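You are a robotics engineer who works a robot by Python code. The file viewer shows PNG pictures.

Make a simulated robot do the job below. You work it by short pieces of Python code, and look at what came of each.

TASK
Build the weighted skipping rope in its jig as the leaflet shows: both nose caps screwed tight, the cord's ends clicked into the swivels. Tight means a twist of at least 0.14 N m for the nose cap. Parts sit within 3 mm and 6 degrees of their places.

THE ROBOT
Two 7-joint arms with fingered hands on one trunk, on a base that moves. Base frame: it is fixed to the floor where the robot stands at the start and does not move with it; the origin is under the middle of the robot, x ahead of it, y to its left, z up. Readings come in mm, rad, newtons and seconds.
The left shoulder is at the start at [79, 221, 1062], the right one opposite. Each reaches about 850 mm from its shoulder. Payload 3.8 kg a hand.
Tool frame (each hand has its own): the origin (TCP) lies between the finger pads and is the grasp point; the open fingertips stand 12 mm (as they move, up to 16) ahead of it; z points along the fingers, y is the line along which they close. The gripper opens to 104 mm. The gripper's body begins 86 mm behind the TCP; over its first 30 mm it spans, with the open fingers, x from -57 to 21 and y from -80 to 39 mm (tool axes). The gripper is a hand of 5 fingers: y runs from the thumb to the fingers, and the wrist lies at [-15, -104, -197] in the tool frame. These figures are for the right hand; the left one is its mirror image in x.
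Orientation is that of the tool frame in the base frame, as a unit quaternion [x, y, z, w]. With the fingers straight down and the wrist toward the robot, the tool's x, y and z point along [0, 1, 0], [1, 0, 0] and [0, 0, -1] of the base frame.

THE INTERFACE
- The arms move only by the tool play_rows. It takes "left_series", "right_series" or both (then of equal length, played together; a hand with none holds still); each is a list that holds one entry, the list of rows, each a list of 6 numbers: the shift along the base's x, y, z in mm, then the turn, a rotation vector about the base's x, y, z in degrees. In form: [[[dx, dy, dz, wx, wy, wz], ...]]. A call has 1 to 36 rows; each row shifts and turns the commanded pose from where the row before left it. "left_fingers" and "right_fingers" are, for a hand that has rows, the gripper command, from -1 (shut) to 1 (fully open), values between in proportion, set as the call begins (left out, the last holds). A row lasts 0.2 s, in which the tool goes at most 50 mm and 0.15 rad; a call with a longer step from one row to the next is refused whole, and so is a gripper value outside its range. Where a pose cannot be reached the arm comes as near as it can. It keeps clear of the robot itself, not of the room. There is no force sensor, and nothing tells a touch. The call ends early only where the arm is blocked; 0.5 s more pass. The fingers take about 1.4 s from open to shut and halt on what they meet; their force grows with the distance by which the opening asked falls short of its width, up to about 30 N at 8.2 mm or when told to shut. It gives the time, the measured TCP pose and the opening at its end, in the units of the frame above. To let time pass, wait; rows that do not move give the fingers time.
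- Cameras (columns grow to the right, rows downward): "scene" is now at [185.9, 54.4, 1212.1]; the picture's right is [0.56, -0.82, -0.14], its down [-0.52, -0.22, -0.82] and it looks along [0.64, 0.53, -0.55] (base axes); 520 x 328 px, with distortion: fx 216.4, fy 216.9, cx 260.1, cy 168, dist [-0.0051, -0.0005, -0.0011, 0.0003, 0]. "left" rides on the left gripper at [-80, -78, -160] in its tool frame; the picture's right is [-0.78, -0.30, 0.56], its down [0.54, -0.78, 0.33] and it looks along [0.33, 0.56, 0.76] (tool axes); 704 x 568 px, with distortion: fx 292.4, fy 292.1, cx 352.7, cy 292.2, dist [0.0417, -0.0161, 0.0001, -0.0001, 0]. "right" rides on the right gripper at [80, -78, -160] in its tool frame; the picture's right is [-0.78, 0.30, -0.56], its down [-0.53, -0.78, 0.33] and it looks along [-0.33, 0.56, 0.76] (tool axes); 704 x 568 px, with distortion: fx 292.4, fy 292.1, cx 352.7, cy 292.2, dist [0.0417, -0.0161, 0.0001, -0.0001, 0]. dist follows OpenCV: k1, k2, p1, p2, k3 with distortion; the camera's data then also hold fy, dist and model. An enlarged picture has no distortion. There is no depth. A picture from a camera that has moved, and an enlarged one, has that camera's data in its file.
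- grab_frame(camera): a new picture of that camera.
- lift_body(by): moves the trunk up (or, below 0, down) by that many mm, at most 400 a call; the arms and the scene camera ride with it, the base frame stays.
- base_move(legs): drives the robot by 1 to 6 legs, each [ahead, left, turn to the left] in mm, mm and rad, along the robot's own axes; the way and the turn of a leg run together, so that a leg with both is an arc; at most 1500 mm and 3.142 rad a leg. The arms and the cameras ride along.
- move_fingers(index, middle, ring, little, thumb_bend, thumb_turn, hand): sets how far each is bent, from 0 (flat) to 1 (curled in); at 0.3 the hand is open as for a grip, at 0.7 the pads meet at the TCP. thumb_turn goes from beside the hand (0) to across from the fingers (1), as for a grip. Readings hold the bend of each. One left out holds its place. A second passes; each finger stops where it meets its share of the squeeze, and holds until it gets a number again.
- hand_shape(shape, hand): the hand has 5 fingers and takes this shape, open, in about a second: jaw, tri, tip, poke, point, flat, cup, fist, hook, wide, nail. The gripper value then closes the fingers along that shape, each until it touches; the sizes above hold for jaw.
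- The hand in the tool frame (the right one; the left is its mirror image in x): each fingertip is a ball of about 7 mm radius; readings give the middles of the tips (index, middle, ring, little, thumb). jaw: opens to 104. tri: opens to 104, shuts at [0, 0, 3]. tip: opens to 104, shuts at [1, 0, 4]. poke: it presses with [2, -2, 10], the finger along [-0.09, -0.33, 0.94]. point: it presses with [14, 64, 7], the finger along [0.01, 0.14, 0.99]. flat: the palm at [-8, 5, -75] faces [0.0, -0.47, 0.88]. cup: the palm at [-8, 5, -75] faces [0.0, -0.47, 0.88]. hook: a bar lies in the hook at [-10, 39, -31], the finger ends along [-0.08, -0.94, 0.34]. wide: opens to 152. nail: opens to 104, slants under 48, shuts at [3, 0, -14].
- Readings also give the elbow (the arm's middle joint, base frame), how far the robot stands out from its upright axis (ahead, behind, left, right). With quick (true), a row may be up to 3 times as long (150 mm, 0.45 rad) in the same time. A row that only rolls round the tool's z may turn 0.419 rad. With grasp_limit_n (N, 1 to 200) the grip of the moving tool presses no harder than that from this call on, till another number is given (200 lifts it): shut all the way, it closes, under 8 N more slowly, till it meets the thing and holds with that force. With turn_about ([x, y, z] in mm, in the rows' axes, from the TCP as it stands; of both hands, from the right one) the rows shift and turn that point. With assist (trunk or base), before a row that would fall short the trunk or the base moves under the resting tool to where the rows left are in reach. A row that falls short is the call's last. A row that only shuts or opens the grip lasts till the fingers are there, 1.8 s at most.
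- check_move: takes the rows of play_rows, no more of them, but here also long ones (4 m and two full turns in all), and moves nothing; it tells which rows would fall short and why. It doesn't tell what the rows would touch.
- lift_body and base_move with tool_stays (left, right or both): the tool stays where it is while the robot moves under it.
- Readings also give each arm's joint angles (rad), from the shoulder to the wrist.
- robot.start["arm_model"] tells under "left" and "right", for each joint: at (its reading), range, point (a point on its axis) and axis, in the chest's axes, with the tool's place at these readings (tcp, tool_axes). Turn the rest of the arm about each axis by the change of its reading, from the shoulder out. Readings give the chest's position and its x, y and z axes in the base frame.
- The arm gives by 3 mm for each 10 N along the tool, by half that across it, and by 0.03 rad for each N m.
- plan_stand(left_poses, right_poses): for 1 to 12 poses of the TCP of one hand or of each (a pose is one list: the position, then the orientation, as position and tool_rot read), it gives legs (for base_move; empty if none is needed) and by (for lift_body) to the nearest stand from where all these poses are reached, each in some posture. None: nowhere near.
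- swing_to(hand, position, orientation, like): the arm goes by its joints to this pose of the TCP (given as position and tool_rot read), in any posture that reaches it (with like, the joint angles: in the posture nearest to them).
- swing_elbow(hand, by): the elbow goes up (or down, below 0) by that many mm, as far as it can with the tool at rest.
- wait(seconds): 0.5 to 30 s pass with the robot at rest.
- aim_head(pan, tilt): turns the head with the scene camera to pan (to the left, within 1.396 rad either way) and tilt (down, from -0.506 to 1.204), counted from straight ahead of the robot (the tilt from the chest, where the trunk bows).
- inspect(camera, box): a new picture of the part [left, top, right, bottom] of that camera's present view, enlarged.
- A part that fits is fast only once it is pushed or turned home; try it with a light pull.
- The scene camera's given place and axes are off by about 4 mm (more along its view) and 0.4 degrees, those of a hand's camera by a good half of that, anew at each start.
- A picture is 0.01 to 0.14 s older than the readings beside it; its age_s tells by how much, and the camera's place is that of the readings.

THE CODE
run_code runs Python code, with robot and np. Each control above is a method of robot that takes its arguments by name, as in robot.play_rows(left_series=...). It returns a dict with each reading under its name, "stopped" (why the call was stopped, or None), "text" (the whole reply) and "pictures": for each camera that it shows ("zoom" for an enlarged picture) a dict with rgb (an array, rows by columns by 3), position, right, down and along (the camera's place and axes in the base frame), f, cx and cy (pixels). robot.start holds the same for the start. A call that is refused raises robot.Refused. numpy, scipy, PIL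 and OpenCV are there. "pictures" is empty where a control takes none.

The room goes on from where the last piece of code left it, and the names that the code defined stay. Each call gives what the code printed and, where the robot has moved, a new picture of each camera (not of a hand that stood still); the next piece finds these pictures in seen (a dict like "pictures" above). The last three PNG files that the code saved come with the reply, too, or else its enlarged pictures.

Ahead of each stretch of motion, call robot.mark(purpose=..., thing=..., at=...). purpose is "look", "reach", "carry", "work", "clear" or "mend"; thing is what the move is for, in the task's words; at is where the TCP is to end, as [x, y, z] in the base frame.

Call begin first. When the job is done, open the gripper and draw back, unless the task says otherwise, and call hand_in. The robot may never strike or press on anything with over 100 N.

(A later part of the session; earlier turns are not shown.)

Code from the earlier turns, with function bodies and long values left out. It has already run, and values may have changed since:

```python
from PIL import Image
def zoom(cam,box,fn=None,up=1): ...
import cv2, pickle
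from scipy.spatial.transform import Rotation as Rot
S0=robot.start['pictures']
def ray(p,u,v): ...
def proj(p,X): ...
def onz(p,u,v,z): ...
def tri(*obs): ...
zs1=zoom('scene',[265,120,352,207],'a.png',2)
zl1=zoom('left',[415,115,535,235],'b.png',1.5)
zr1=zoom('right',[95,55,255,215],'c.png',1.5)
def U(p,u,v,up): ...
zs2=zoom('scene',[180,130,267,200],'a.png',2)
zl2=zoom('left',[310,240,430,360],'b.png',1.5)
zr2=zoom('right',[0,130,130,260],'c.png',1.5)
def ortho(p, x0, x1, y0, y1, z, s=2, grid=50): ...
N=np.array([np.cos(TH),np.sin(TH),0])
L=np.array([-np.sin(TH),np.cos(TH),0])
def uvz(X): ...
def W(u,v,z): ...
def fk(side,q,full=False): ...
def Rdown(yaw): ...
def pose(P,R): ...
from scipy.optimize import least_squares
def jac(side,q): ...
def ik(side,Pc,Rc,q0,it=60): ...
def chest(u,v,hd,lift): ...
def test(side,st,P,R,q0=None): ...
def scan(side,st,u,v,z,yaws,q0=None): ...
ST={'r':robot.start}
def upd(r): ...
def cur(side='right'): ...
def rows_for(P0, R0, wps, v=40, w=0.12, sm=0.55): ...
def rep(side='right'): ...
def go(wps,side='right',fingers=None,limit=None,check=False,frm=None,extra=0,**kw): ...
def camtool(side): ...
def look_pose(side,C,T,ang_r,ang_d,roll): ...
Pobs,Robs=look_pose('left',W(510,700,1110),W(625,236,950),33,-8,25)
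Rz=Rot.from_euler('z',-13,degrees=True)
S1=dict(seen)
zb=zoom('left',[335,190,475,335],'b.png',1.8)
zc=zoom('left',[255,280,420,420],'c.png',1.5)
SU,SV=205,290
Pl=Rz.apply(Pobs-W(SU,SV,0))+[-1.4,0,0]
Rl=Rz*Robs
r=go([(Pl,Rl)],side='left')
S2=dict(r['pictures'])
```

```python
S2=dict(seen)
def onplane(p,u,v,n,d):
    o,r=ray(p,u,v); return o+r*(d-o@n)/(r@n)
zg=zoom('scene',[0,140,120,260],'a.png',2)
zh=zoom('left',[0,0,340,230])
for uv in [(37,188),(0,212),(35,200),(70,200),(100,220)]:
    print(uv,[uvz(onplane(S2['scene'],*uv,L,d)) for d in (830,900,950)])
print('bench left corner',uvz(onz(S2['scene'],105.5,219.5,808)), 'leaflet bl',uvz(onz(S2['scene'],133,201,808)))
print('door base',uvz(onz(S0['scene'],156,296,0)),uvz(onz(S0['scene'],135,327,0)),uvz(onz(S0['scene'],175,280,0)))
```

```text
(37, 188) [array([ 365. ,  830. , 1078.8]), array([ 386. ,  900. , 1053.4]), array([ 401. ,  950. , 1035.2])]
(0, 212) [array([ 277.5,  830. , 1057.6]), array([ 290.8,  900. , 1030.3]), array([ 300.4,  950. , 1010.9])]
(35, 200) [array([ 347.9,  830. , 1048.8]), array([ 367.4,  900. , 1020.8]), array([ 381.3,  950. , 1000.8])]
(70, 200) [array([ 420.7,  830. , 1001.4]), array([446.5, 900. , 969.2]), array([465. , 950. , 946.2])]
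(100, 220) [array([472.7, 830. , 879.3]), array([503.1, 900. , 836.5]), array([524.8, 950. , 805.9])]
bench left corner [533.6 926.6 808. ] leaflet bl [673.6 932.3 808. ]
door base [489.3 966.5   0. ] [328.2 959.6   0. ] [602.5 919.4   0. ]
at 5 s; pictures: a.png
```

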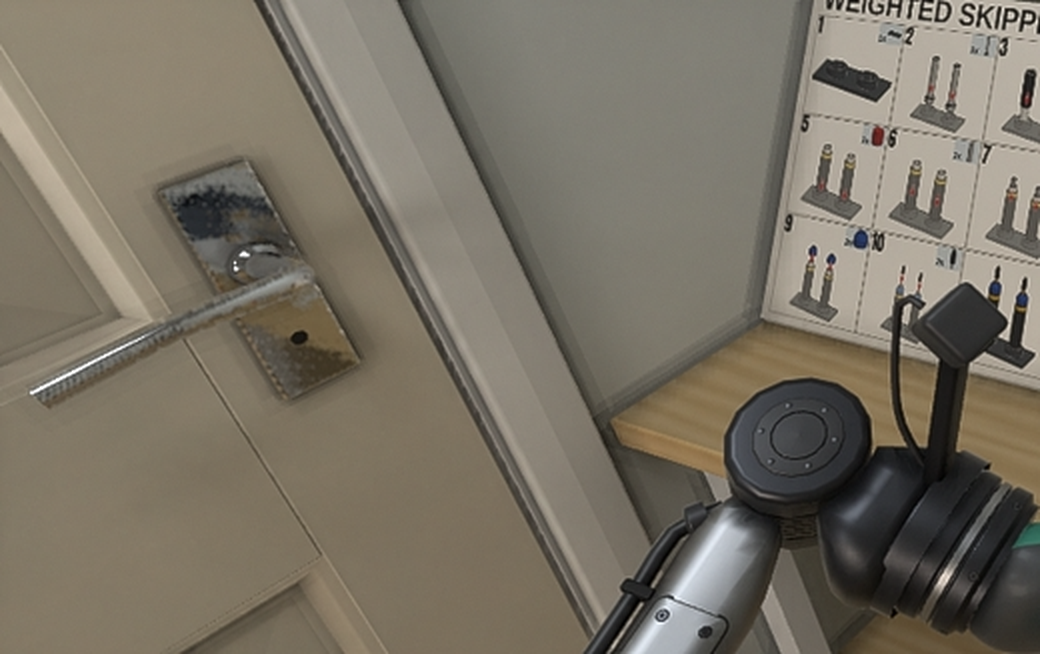

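```python
def leg_to(u,v,hd):
    x,y,h=ST['r']['robot x, y, heading']; th=np.radians(13+hd)-h
    d=Rot.from_euler('z',-h).apply(W(u,v,0)-[x,y,0])[:2]
    V=np.array([[np.sin(th)/th,-(1-np.cos(th))/th],[(1-np.cos(th))/th,np.sin(th)/th]]) if abs(th)>1e-6 else np.eye(2)
    a=np.linalg.solve(V,d); return [float(a[0]),float(a[1]),float(th)]
robot.mark(purpose='reach',thing='handle tube',at=[float(x) for x in W(696,348,1166)])
r=upd(robot.base_move(legs=[leg_to(SU,SV,0)])); print(r['robot x, y, heading'],uvz(r['robot x, y, heading']))
r=upd(robot.aim_head(pan=-0.05,tilt=0.85)); rep(); rep('left'); print(r['chest position'],r['chest axes'])
```

```text
[130.0, 326.2, 0.216] [2.000e+02 2.886e+02 2.000e-01]
right t 9.2 uvz [ 692.5  340.7 1167.6] yaw -0.5 zaxis [ 0.001 -0.002 -1.   ] open 103.6 q [ 1.95  0.27 -1.43  1.64 -1.91  1.64 -1.81]
left t 9.2 uvz [521.1 581.1 955. ] yaw -4.7 zaxis [-0.228 -0.893 -0.389] open 103.6 q [-0.28  0.48  0.67  2.04  1.64 -1.65  0.46]
[127.5, 324.7, 1209.0] [[0.9727, 0.2164, -0.0834], [-0.2172, 0.9761, -0.0001], [0.0814, 0.0182, 0.9965]]
at 9 s; pictures: scene, right, left
```

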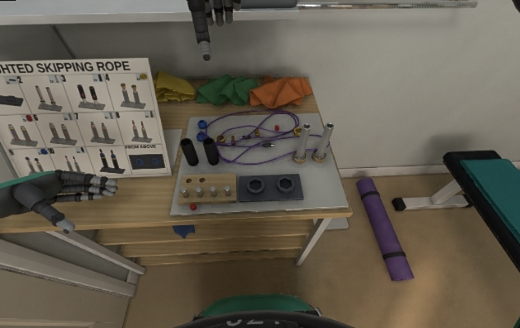

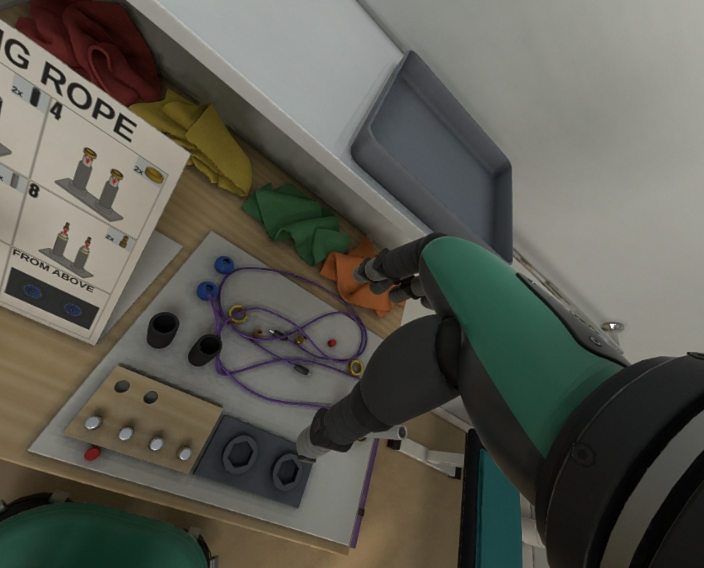

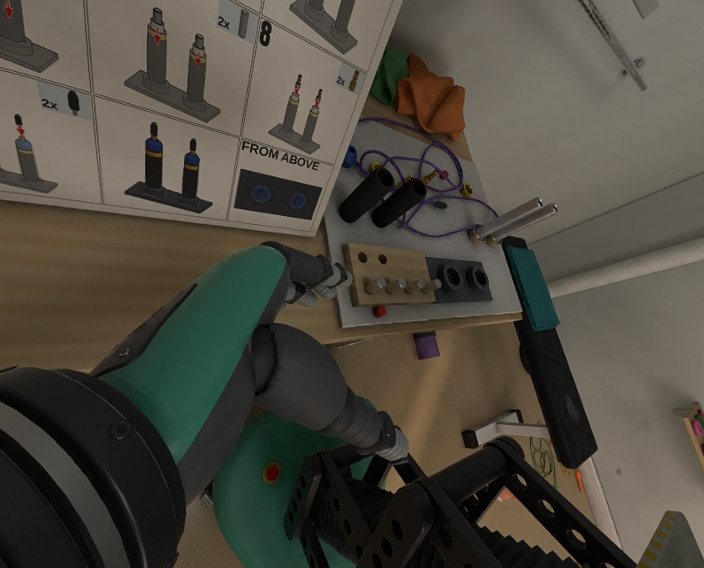

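```python
S3=dict(seen)
V3={'r1':zoom('right',[20,350,230,480],'a.png',1.8),'r2':zoom('right',[185,400,325,515],'b.png',1.5),'r3':zoom('right',[140,225,380,420],'c.png',1.8),
'l1':zoom('left',[330,225,450,335]),'l2':zoom('left',[420,180,570,330]),'l3':zoom('left',[330,110,490,240]),
's1':zoom('scene',[165,160,255,218]),'s2':zoom('scene',[232,160,350,215]),'s3':zoom('scene',[255,110,345,170]),'s4':zoom('scene',[175,110,265,170])}
print(S3['scene']['position'],uvz(S3['scene']['position']),uvz(S3['right']['position']),uvz(S3['left']['position']))
```

```text
[ 244.4  347.2 1329.7] [ 316.2  283.3 1329.7] [ 615.8  420.9 1325.9] [ 508.9  694.3 1114.2]
at 9 s; pictures: a.png, b.png, c.png
```

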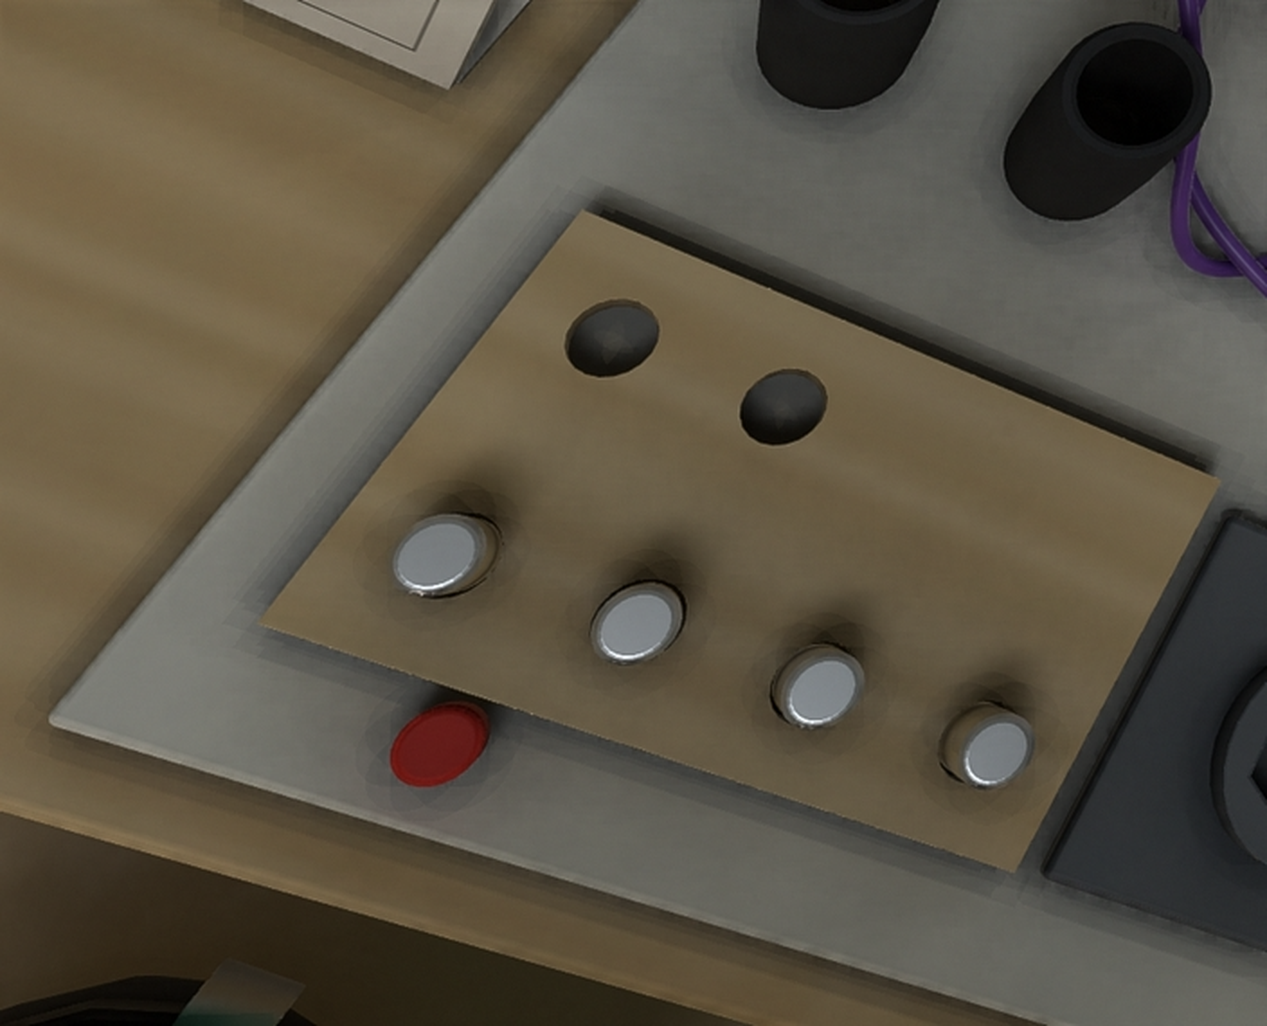

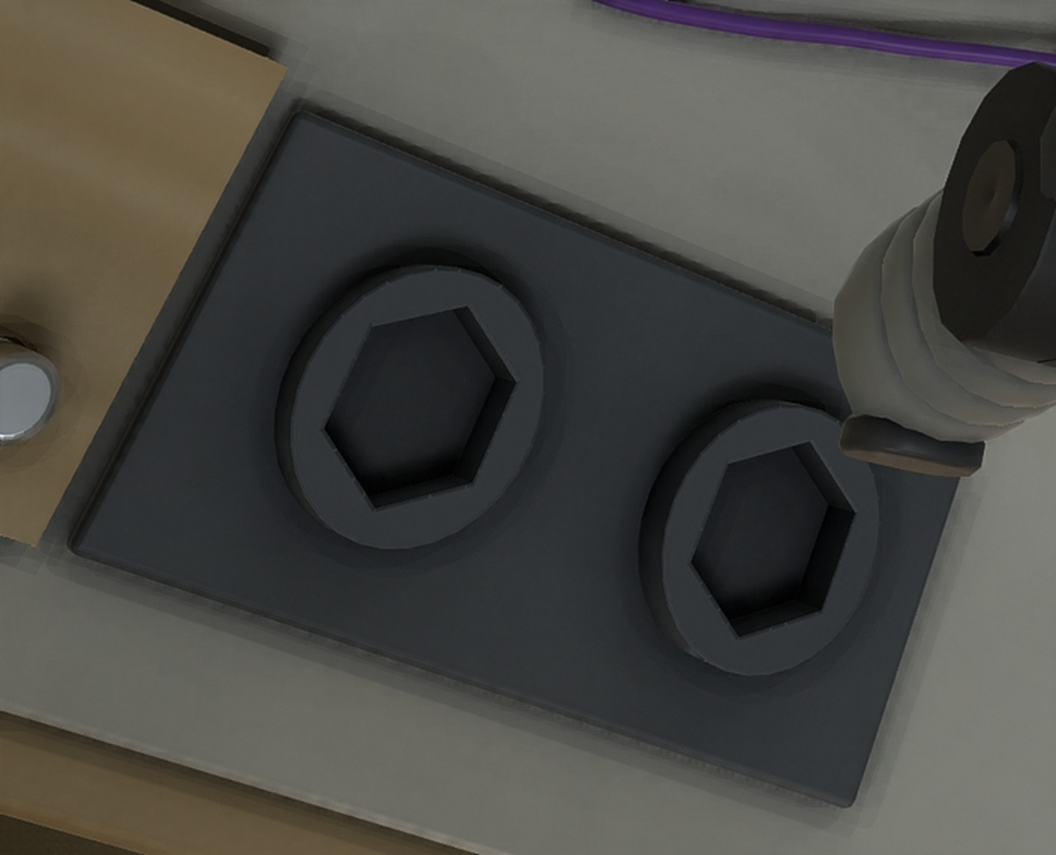

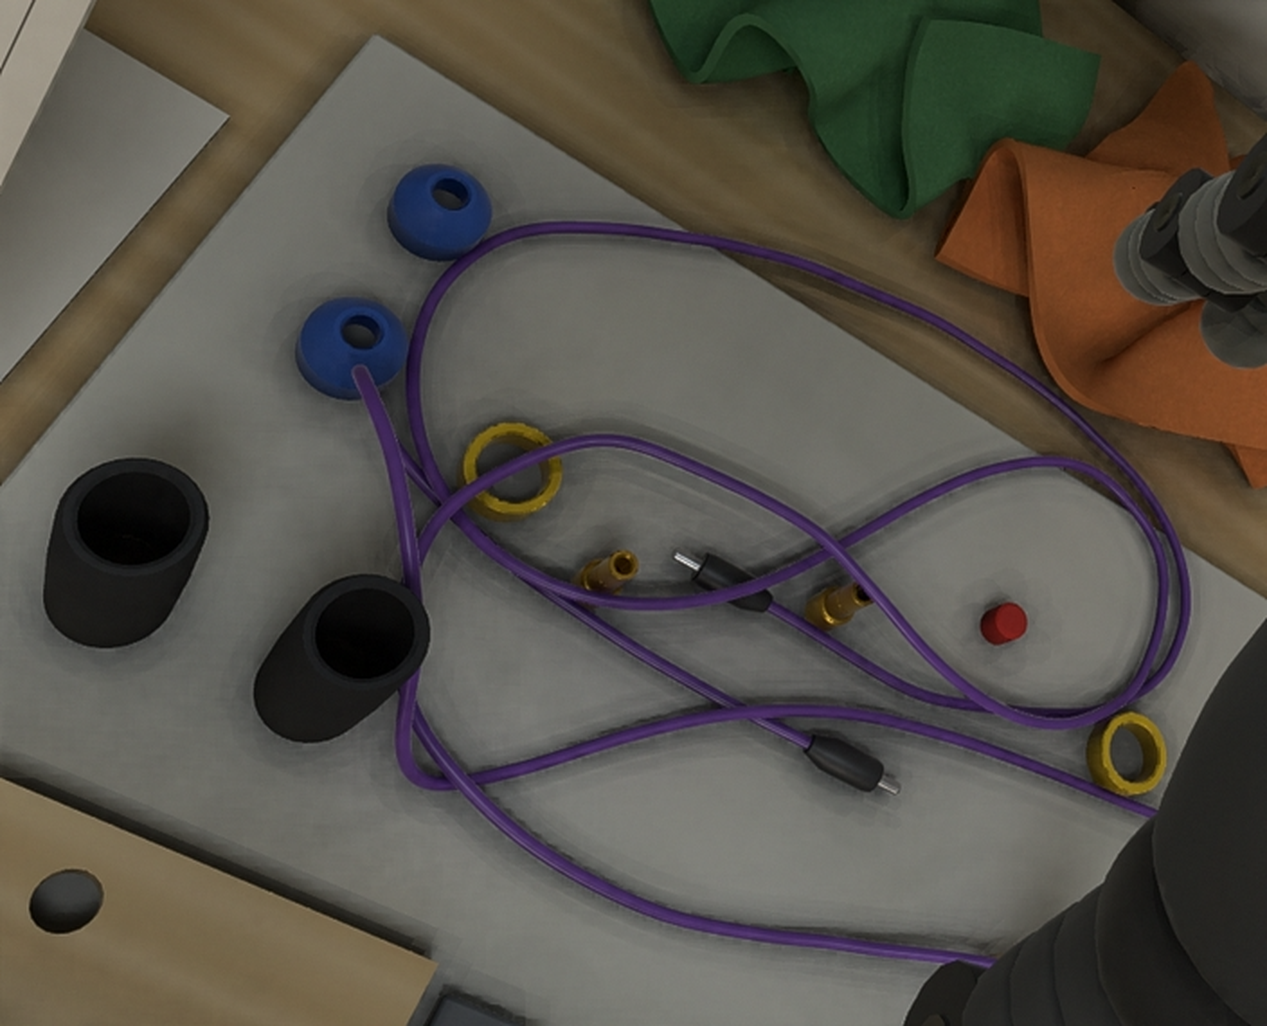

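```python
def sv(p,fn,up=1.5,gain=1):
    a=np.clip(p['rgb'].astype(float)*gain,0,255).astype(np.uint8)
    im=Image.fromarray(a); im.resize((int(im.width*up),int(im.height*up)),Image.LANCZOS).save(fn)
sv(V3['l1'],'a.png',1.5,1.4); sv(V3['l2'],'b.png',1.8,1.6); sv(V3['l3'],'c.png',1.5,1.4)
```

```text
at 9 s; pictures: a.png, b.png, c.png
```

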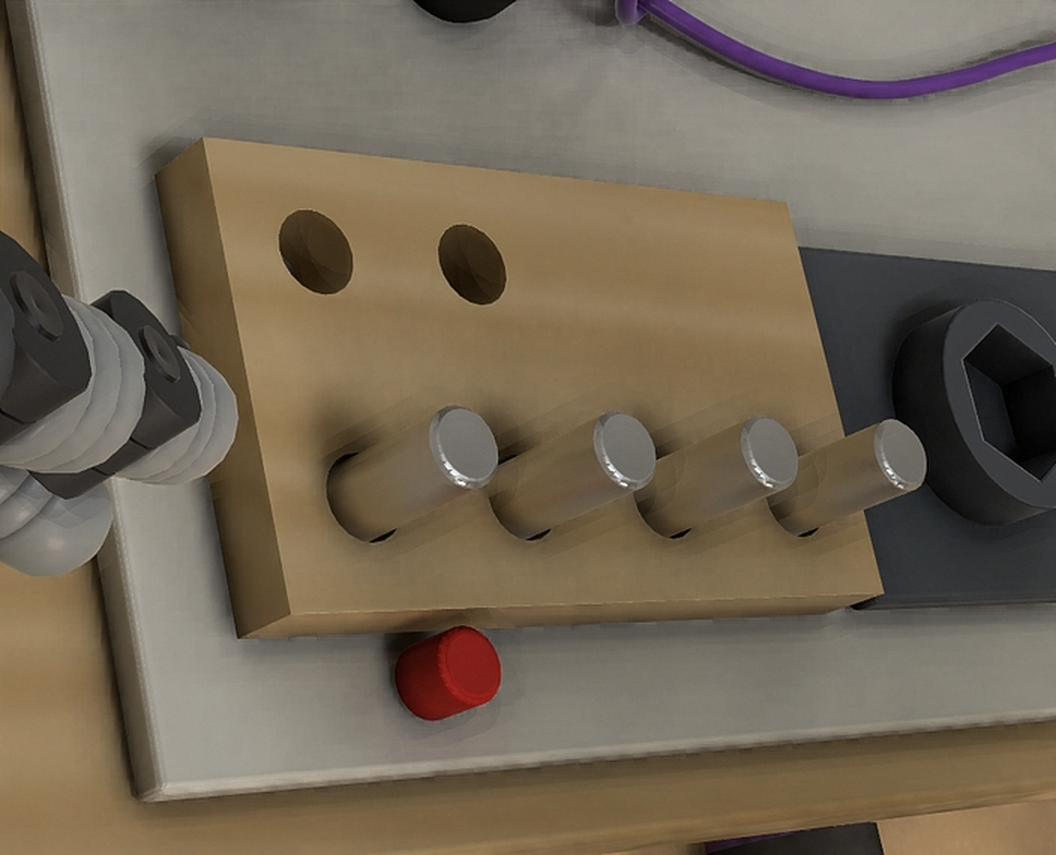

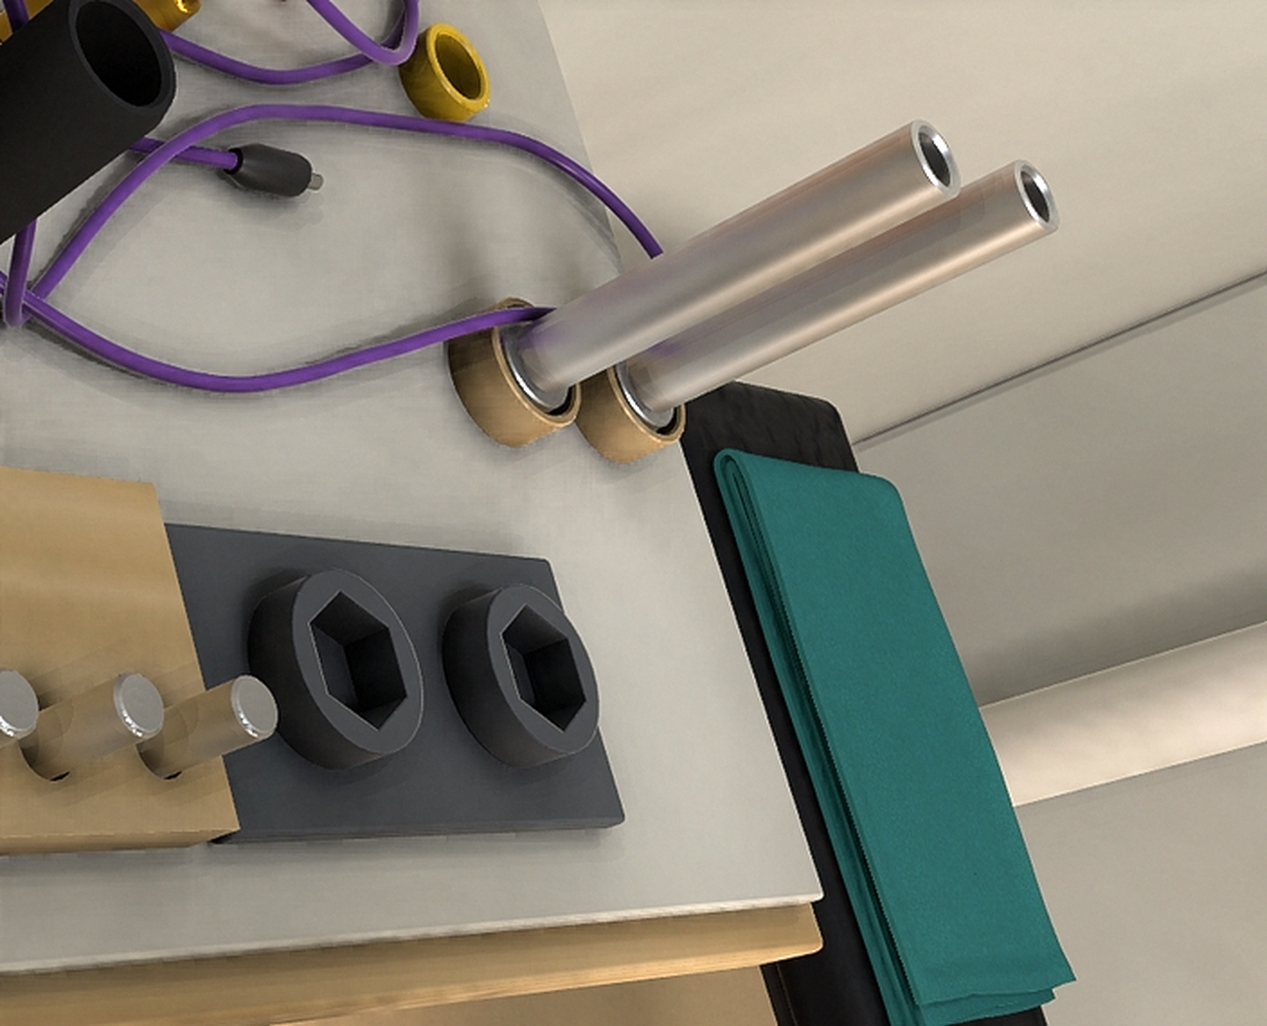

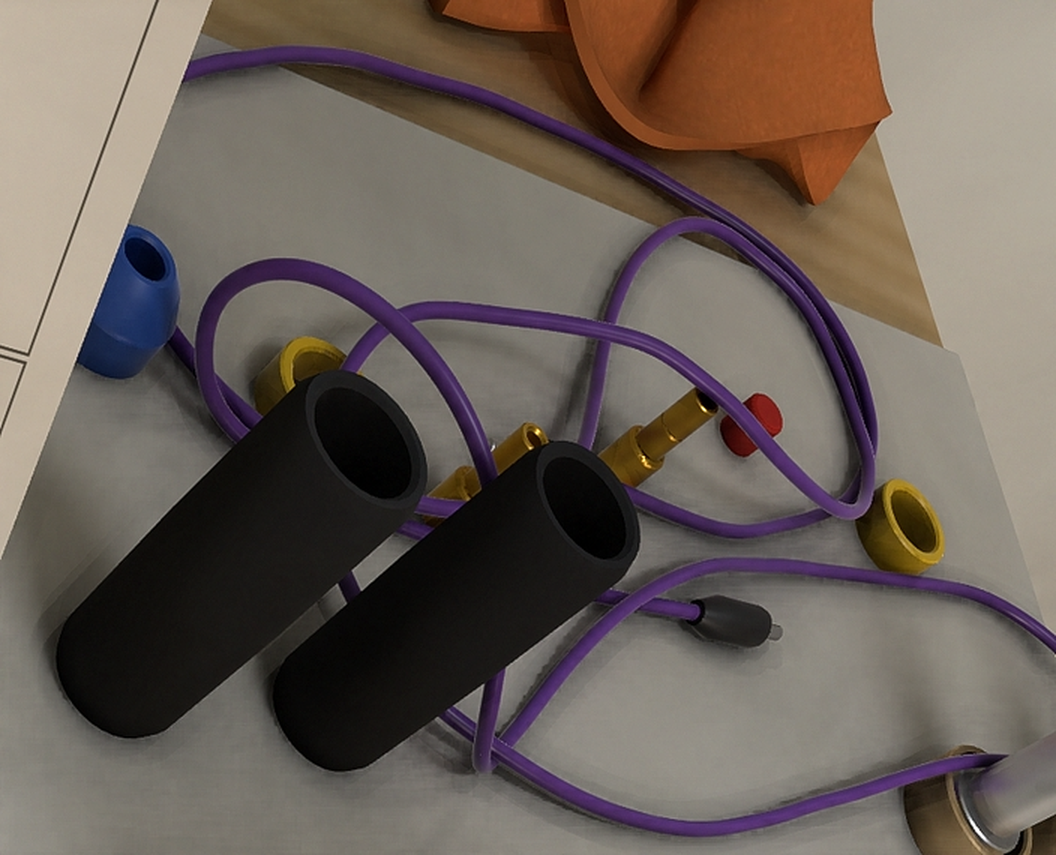

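```python
sv(V3['s1'],'a.png',2,1.3); sv(V3['s2'],'b.png',2.5,1.5); sv(V3['s3'],'c.png',2,1.3)
```

```text
at 9 s; pictures: a.png, b.png, c.png
```

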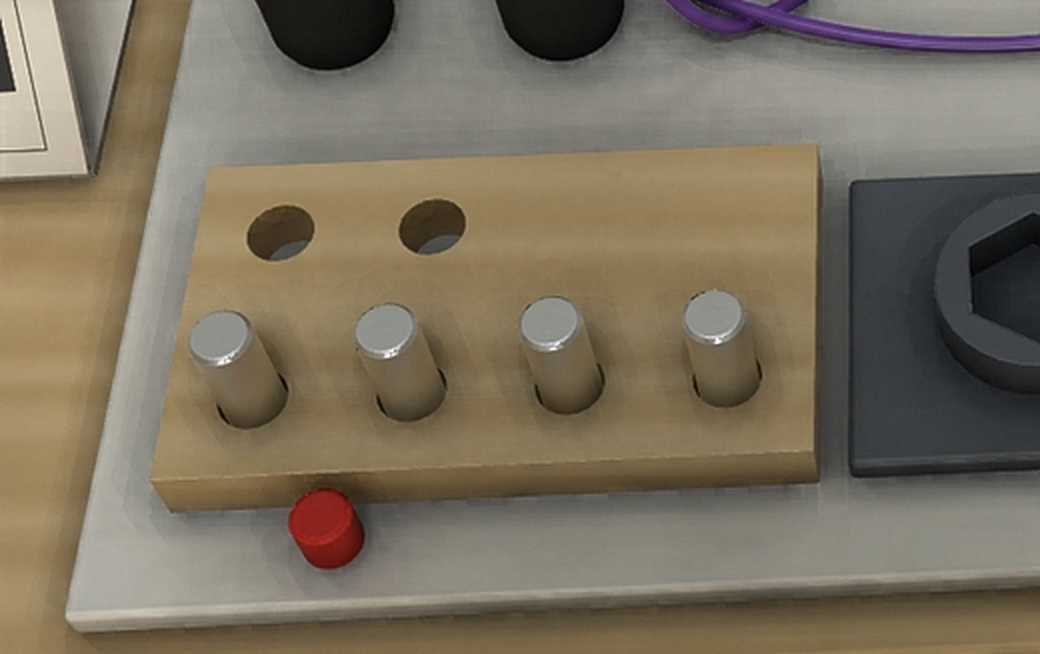

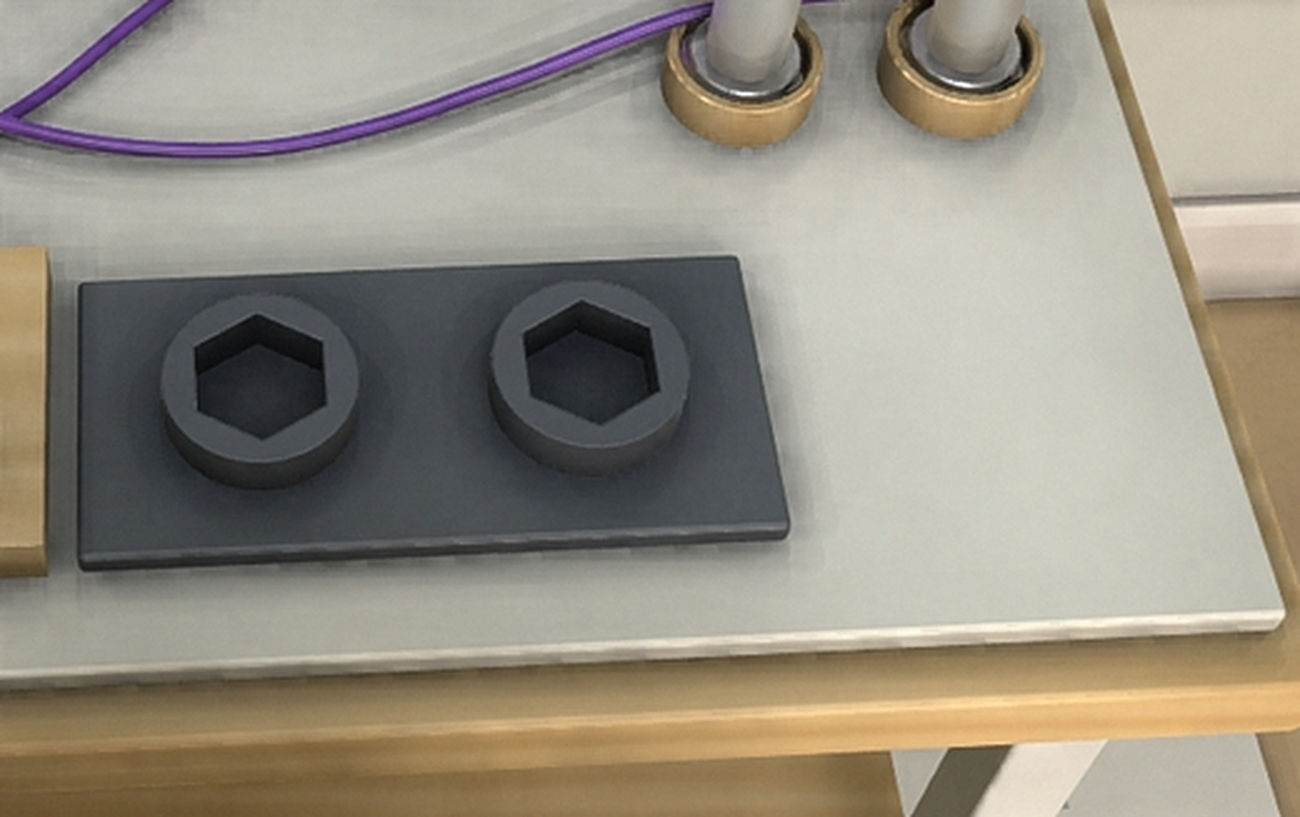

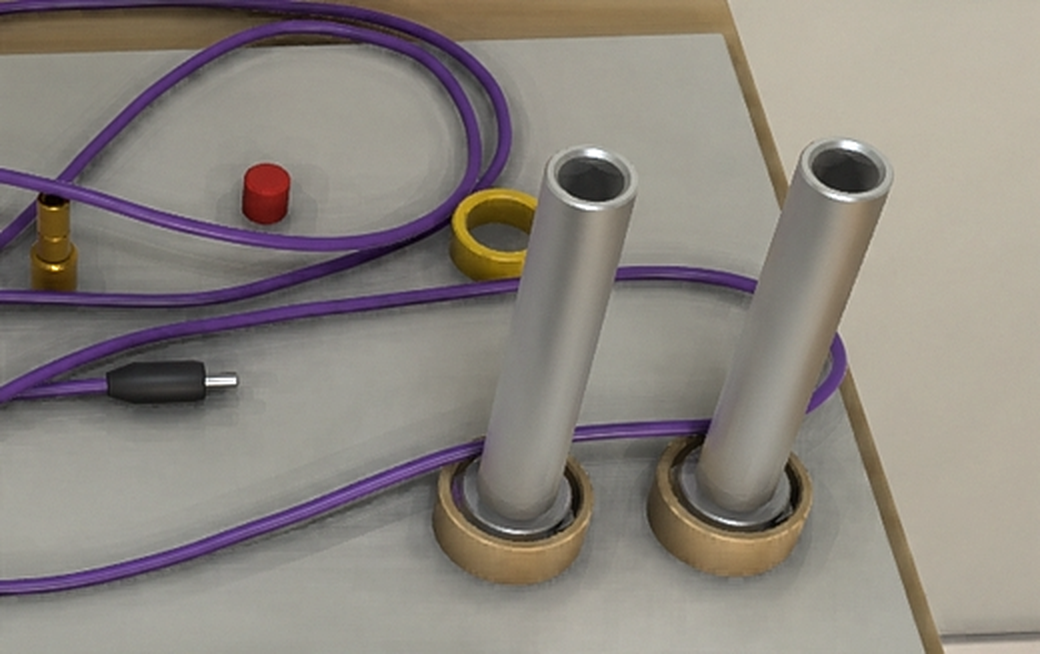

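```python
OBS=[]  # (cam, viewid, pic, name, u, v)
def add(cam,vid,p,up,**k):
    for n,(u,v) in k.items(): OBS.append((cam,vid,p,n,(u+.5)/up-.5,(v+.5)/up-.5))
def hexo(n,pts): return {n+c:q for c,q in zip('abcdef',pts)}
add('right',3,V3['r1'],1.8,Bbl=(584,210),Bbr=(1220,481),Bfl=(262,625),Bfr=(1016,871),H1=(612,338),H2=(784,406),W1=(437,555),W2=(636,623),W3=(822,688),W4=(997,750),P2=(436,746))
add('left',3,V3['l1'],1.5,Bbl=(204,137),Bbr=(787,202),Bfl=(289,613),Bfr=(884,596),H1=(316,251),H2=(472,264),W1=(465,446),W2=(626,450),W3=(770,452),W4=(902,454),P2=(471,664))
add('scene',3,V3['s1'],2,Bbl=(209,167),Bbr=(818,144),Bfl=(151,479),Bfr=(816,451),H1=(280,233),H2=(432,226),W1=(220,334),W2=(386,327),W3=(551,320),W4=(715,314),P2=(321,513))
add('left',0,zl2,1.5,Bbr=(780,433),Bfr=(1016,687),Bbl=(384,810),H1=(468,821),H2=(566,729),W4=(831,641),W3=(717,746),S1=(176,553),S2=(335,388),V2=(476,156))
add('scene',0,zs2,2,Bbr=(669,403),Bfr=(546,565),Bfl=(159,504),H1=(318,395),H2=(404,406),W1=(217,405),W2=(308,419),W3=(403,432),W4=(501,444),P2=(237,541),S1=(379,111),S2=(521,121),C1=(637,77),V2=(773,169),V1=(995,141))
add('scene',3,V3['s2'],2.5,**hexo('J1',[(257,314),(323,341),(326,409),(262,441),(197,413),(194,345)]),**hexo('J2',[(581,299),(650,327),(661,394),(599,426),(528,398),(524,331)]))
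add('right',3,V3['r2'],1.5,**hexo('J1',[(468,305),(517,382),(473,485),(375,510),(323,429),(372,324)]),**hexo('J2',[(810,441),(857,514),(823,611),(739,638),(691,562),(727,463)]))
add('left',3,V3['l2'],1.8,**hexo('J1',[(341,591),(389,628),(408,695),(380,731),(329,694),(311,624)]),**hexo('J2',[(526,603),(568,638),(587,701),(564,734),(520,699),(501,634)]),TA=(936,158),TB=(1036,196),R1=(459,66))
add('right',0,zr2,1.5,**hexo('J2',[(412,299),(508,394),(441,479),(265,474),(159,376),(239,286)]))
add('left',1,zb,1.8,**hexo('J1',[(992,862),(1057,833),(1107,877),(1093,937),(1025,955),(977,917)]),TA=(1059,163),R1=(963,169),P1=(768,290),S2=(441,881),C1=(222,733),V2=(537,667),R2=(457,741),E1p=(579,618),E2p=(880,455))
add('scene',0,zs1,2,TA=(468,110),TB=(641,116),R1=(562,241),P1=(419,208),E2p=(343,303))
add('left',0,zl1,1.5,TA=(308,360),TB=(530,125),R1=(233,453),E2p=(132,783))
add('right',0,zr1,1.5,TA=(384,107),TB=(732,314),R1=(597,316),E2p=(119,248))
add('scene',3,V3['s3'],2,TA=(591,177),TB=(847,170),P1=(267,179),E2p=(238,380))
add('right',3,V3['r3'],1.8,R1=(1130,752),P1=(1010,621),S1=(134,517),S2=(366,634),C1=(450,193),C2=(362,332),V2=(624,565),V1=(862,597),R2=(513,467),E1p=(676,556),E2p=(897,789))
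add('left',3,V3['l3'],1.5,R1=(914,522),P1=(765,413),S1=(366,440),S2=(588,507),C2=(146,261),V2=(534,438),V1=(705,400))
add('left',1,zc,1.5,S1=(657,326),S2=(775,211),H1=(862,525),H2=(936,458),W1=(901,620),W2=(981,550),Bbl=(797,516),Bfl=(929,717),C1=(582,86))
CAL={c:np.zeros(6) for c in ('left','right','scene')}
def corr(p,e):
    B=np.stack([p['right'],p['down'],p['along']],1); u_,_,vt=np.linalg.svd(B); B=u_@vt
    B2=B@Rot.from_rotvec(e[3:]).as_matrix(); q=dict(p)
    q['position']=np.array(p['position'])+B@e[:3]; q['right'],q['down'],q['along']=B2.T; return q
def bundle(sig_p=0.6,sig_r=0.0012):
    names=sorted({o[3] for o in OBS}); views=sorted({(o[0],o[1]) for o in OBS}); cams=['left','right','scene']
    X0=np.array([tri(*[(o[2],o[4],o[5]) for o in OBS if o[3]==n])[0] for n in names])
    pics={}
    for i,o in enumerate(OBS): pics.setdefault(id(o[2]),[]).append(i)
    G=[(OBS[ii[0]],np.array([names.index(OBS[i][3]) for i in ii]),np.array([OBS[i][4:6] for i in ii])) for ii in pics.values()]
    def unpack(x): return x[:18].reshape(3,6),x[18:18+6*len(views)].reshape(-1,6),x[18+6*len(views):].reshape(-1,3)
    sc=np.array([[2.5]*3+[.0045]*3,[2.5]*3+[.0045]*3,[4,4,6]+[.007]*3]); sv_=np.array([sig_p]*3+[sig_r]*3)
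    def res(x):
        c,v,X=unpack(x); out=[]
        for o,idx,uv in G:
            e=c[cams.index(o[0])]*sc[cams.index(o[0])]+v[views.index((o[0],o[1]))]*sv_
            out.append((np.atleast_2d(proj(corr(o[2],e),X[idx]))-uv).ravel()/0.8)
        return np.concatenate(out+[c.ravel(),v.ravel()])
    sol=least_squares(res,np.r_[np.zeros(18+6*len(views)),X0.ravel()],loss='soft_l1',f_scale=2)
    c,v,X=unpack(sol.x); cov=np.linalg.inv(sol.jac.T@sol.jac); sd=np.sqrt(np.diag(cov))
    for i,k in enumerate(cams): CAL[k]=c[i]*sc[i]; print(k,CAL[k][:3].round(2),np.degrees(CAL[k][3:]).round(3),'sd',(sd[6*i:6*i+3]*sc[i][:3]).round(1),np.degrees(sd[6*i+3:6*i+6]*sc[i][3:]).round(2))
    for vv,e in zip(views,v): print(vv,e.round(1))
    rr=res(sol.x)[:2*len(OBS)]*0.8; print('rms px',rr.std().round(2),'max',np.abs(rr).max().round(1))
    return dict(zip(names,X)),{vv:e*sv_ for vv,e in zip(views,v)}
PT,VE=bundle()
for n,X in PT.items(): print(n,uvz(X))
for j in ('J1','J2'):
    H=np.array([PT[j+c] for c in 'abcdef']); PT[j]=H.mean(0); d=H-PT[j]
    print(j,uvz(PT[j]),np.linalg.norm(d,axis=1).round(1),(np.degrees(np.arctan2(d@L,d@N))).round(1))
```

```text
left [-1.96 -2.84 -0.89] [-0.105  0.179  0.1  ] sd [1.1 1.4 1.3] [0.08 0.1  0.1 ]
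right [-0.52  0.61  0.96] [-0.096  0.236  0.054] sd [1.3 1.3 1.3] [0.1  0.11 0.11]
scene [-1.2   3.53 11.66] [-0.225  0.08  -0.308] sd [1.6 1.5 1.4] [0.13 0.13 0.11]
('left', 0) [-1.  -0.3 -0.7 -0.1 -0.5  0. ]
('left', 1) [ 0.9  0.1  0.3 -0.1  0.4  0. ]
('left', 3) [-0.1 -0.   0.3  0.1  0.3  0.1]
('right', 0) [ 0.   0.4  0.3 -0.8 -0.  -0.5]
('right', 3) [-0.1 -0.3 -0.2  0.7  0.3  0.6]
('scene', 0) [-0.1 -0.1  0.5 -0.  -0.1  0.4]
('scene', 3) [ 0.   0.2 -0.3 -0.1  0.2 -0.5]
rms px 1.07 max 11.1
Bbl [669.  475.4 824.7]
Bbr [668.8 328.2 825.3]
Bfl [584.1 475.5 824.3]
Bfr [583.6 327.4 824.6]
C1 [877.6 444.7 832.1]
C2 [820.4 441.5 831. ]
E1p [811.6 319.8 817.8]
E2p [777.1 211.7 815.2]
H1 [648.9 456.1 825.2]
H2 [649.  420.  825.1]
J1a [642.1 276.4 831.8]
J1b [633.2 260.4 831.7]
J1c [614.9 260.3 831.6]
J1d [605.7 275.6 831.4]
J1e [614.8 291.4 831.1]
J1f [633.2 291.9 831.7]
J2a [642.3 195.9 831.4]
J2b [633.  180.  831.4]
J2c [615.  180.  831.4]
J2d [605.9 195.9 831.5]
J2e [614.9 211.7 831.3]
J2f [633.2 211.7 831.4]
P1 [851.9 196.  821.8]
P2 [574.5 437.6 822.9]
R1 [830.3 126.8 820.9]
R2 [812.2 380.7 815.4]
S1 [723.8 456.2 896.8]
S2 [723.6 396.6 896.9]
TA [724.4 141.3 938.5]
TB [724.4  81.2 938.7]
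V1 [821.9 262.2 844.5]
V2 [790.5 339.  844.7]
W1 [604.  455.9 852.6]
W2 [604.  419.9 852.5]
W3 [604.2 383.9 852.4]
W4 [604.2 347.9 852.7]
J1 [624.  276.  831.6] [18.1 18.1 18.2 18.2 17.9 18.4] [   1.2  -59.4 -120.1 -178.8  120.7   60. ]
J2 [624.  195.9 831.4] [18.2 18.2 18.2 18.2 18.3 18.3] [ 1.000e-01 -6.040e+01 -1.197e+02 -1.800e+02  1.200e+02  6.000e+01]
at 9 s; pictures: none, as the robot has not moved
```

```python
ZM=808.5
FR={}
def frame(cam):
    FR[cam]=robot.grab_frame(camera=cam)['pictures'][cam]; return corr(FR[cam],CAL[cam])
def shot(cam,X,mm=80):
    p=frame(cam); X=np.array(X,float); uv=proj(p,X); H_,W_=p['rgb'].shape[:2]
    d=X-p['position']; dep=d@p['along']; cs=dep/np.linalg.norm(d)
    h=max(mm*p['f']/dep/cs**0.5/2,H_/12); w=h*W_/H_
    l=min(max(uv[0]-w,0),max(0,W_-2*w)); t=min(max(uv[1]-h,0),max(0,H_-2*h))
    box=[int(l),int(t),int(min(W_,l+2*w+1)),int(min(H_,t+2*h+1))]
    q=corr(robot.inspect(camera=cam,box=box)['pictures']['zoom'],CAL[cam]); q['cam']=cam; return q
def rect(p,X,half=25,s=12,gain=1.3):
    # level patch round X: up=+u, left=+v
    g=(np.arange(int(2*half*s))+.5)/s-half
    B,A=np.meshgrid(-g,-g); pts=X+A.reshape(-1,1)*N+B.reshape(-1,1)*L
    uv=proj(p,pts).astype(np.float32)
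    im=cv2.remap(p['rgb'],uv[:,0].reshape(A.shape),uv[:,1].reshape(A.shape),cv2.INTER_CUBIC)
    return np.clip(im*float(gain),0,255).astype(np.uint8)
def mont(ims,fn,cols=None):
    cols=cols or len(ims); h=max(i.shape[0] for i in ims); w=max(i.shape[1] for i in ims)
    M=np.zeros((h*((len(ims)+cols-1)//cols),w*cols,3),np.uint8)
    for k,i in enumerate(ims): M[(k//cols)*h:(k//cols)*h+i.shape[0],(k%cols)*w:(k%cols)*w+i.shape[1]]=i
    Image.fromarray(M).save(fn)
ims=[]
for n in ('TA','TB'):
    X=PT[n].copy(); X[2]=822
    for p in (corr(zl1,CAL['left']),corr(zr1,CAL['right']),shot('scene',X,50)):
        im=rect(p,X,24,10,1.9)
        for a in range(0,360,30):
            c=(int(240-225*np.sin(np.radians(a))),int(240-225*np.cos(np.radians(a)))); cv2.circle(im,c,2,(0,255,255),-1); cv2.putText(im,str(a),c,0,0.4,(255,255,0),1)
        ims.append(im)
mont(ims,'a.png',3)
p=shot('left',W(724,800,950),200)
zoom('left',[100,0,260,130],'b.png',1.5); zoom('left',[250,10,385,165],'c.png',1.5)
```

```text
at 9 s; pictures: a.png, b.png, c.png
```

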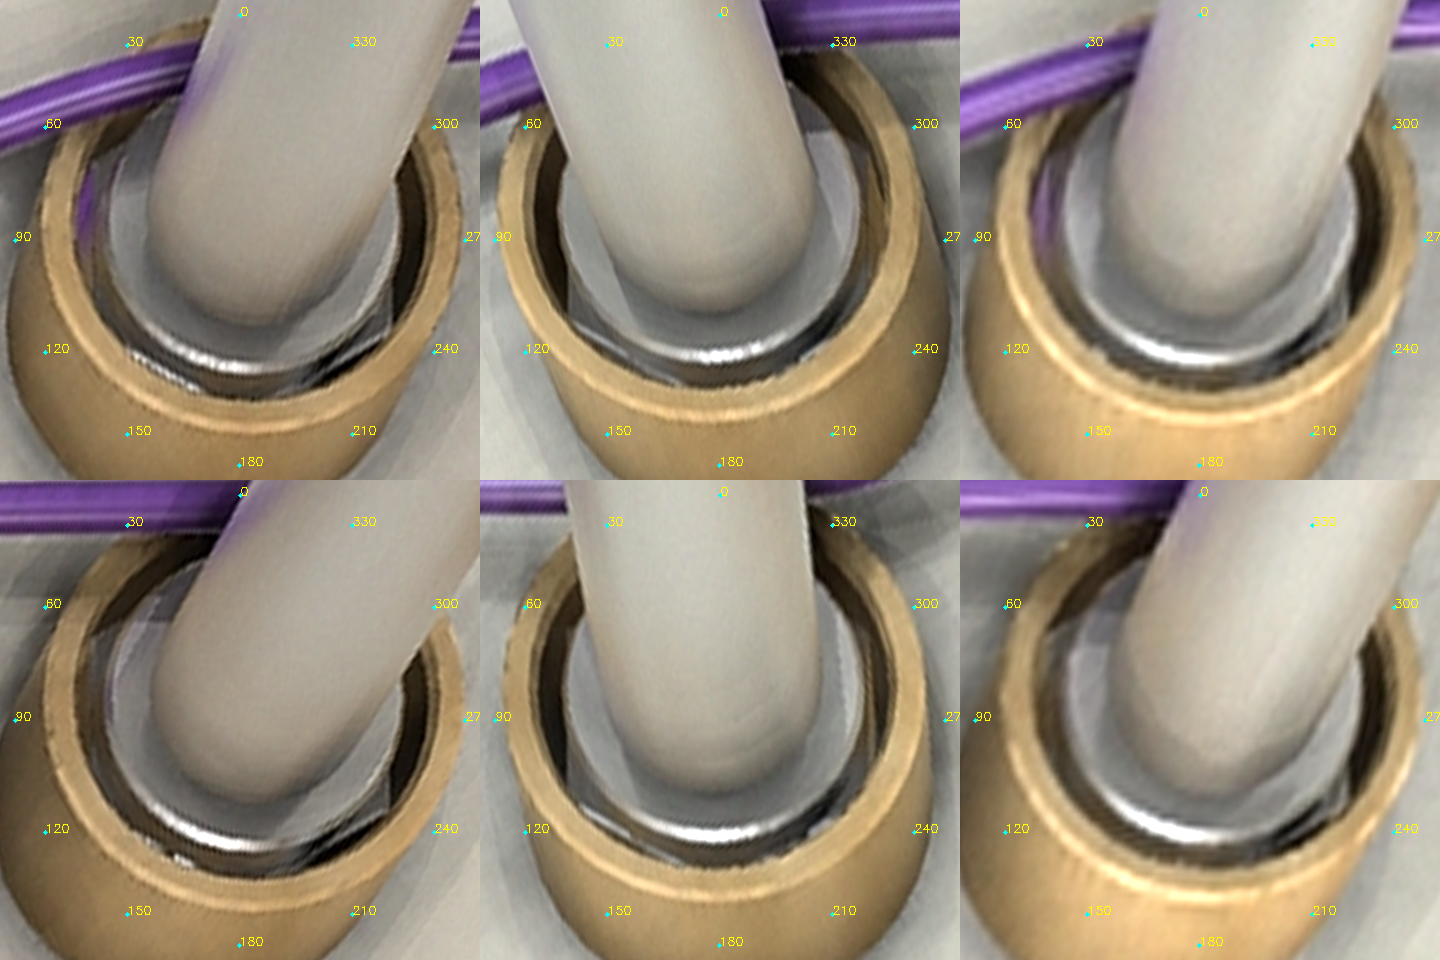

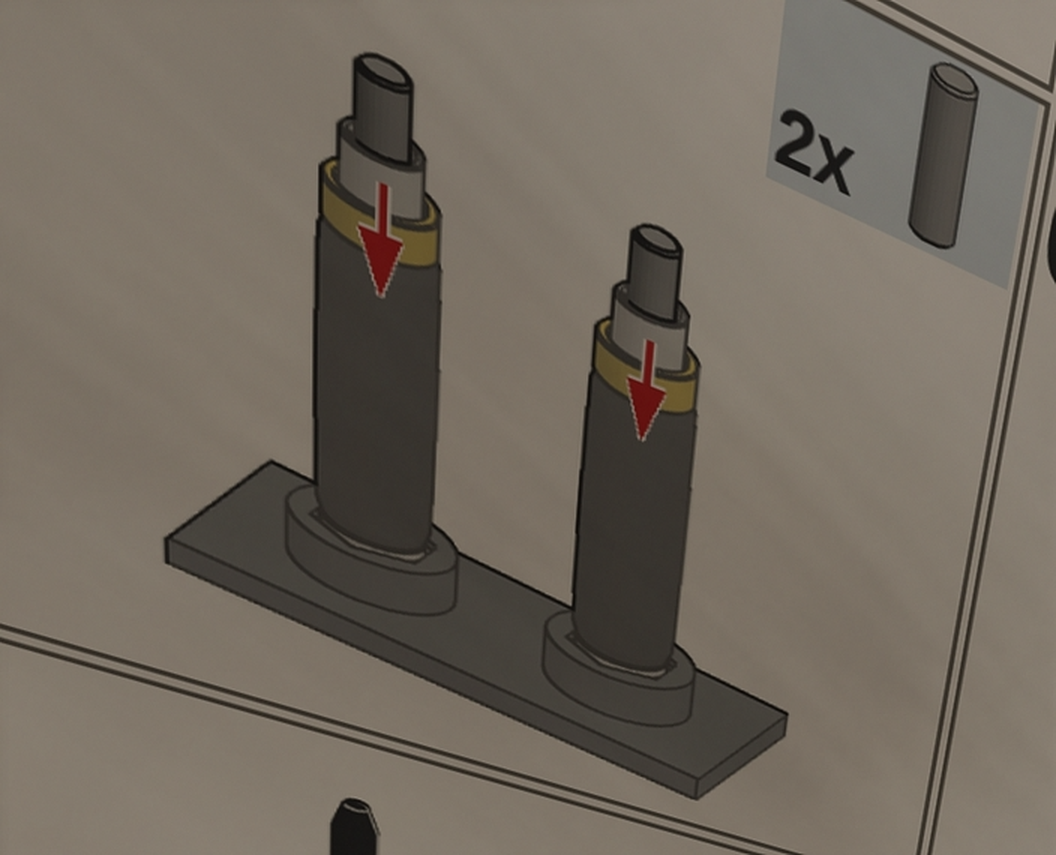

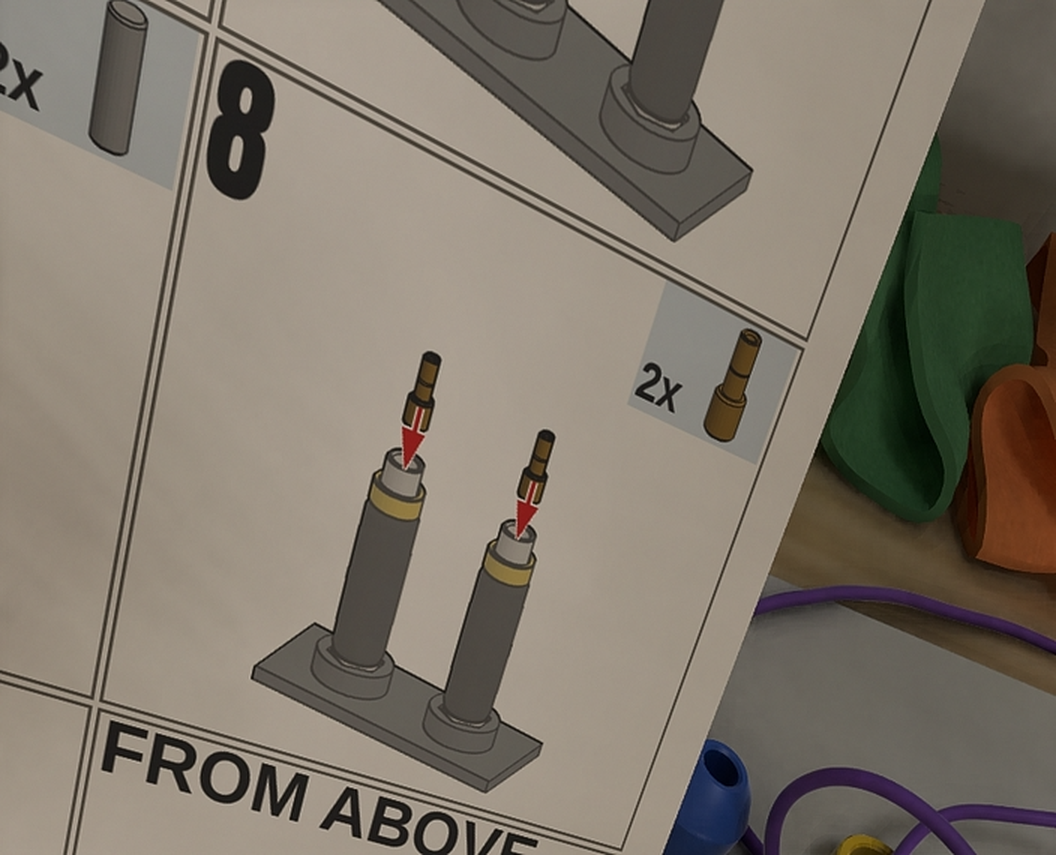

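```python
def op(w): return float(np.clip(2*w/104-1,-1,1))
def mark(purpose,thing,P): robot.mark(purpose=purpose,thing=thing,at=[float(x) for x in P])
def tips(side='right'):
    r=ST['r']; print(r[side+'_shape'],r[side+'_opening'],r[side+'_fingertips'],r[side+'_bend'])
def RD(y): return Rdown(13+y)
mark('reach','handle tube',PT['TB']-[0,0,16])
r=upd(robot.hand_shape(shape='tri',hand='right')); tips()
wp=[(W(715,130,1040),RD(10)),(PT['TB']+[0,0,28],RD(10))]
go(wp,check=True)
r=go(wp,fingers=op(46)); tips()
```

```text
tri 102.3 [[8.9, 58.4, 3.2], [-8.3, 58.6, 3.6], [-24.9, -7.1, -49.6], [-37.1, -10.7, -55.5], [0.2, -59.3, 2.6]] [0.31, 0.3, 0.92, 0.93, 0.3, 0.97]
10 rows: every row is in reach
right fingertips at the last pose, as now bent (base frame): [[738.0, 274.0, 964.0], [746.0, 258.0, 963.0], [691.0, 216.0, 1017.0], [694.0, 205.0, 1024.0], [634.0, 219.0, 965.0]]
right t 13.2 uvz [725.   82.4 966. ] yaw 10.4 zaxis [-0.001  0.001 -1.   ] open 45.1 q [ 1.55  1.1  -1.57  1.97 -2.11  1.02 -2.31]
tri 45.1 [[9.4, 29.3, 4.7], [-8.8, 29.5, 4.4], [-24.0, -6.9, -55.2], [-36.9, -7.7, -60.8], [-0.5, -30.8, 2.9]] [0.53, 0.52, 0.95, 0.96, 0.53, 1.0]
at 13 s; pictures: scene, right
```

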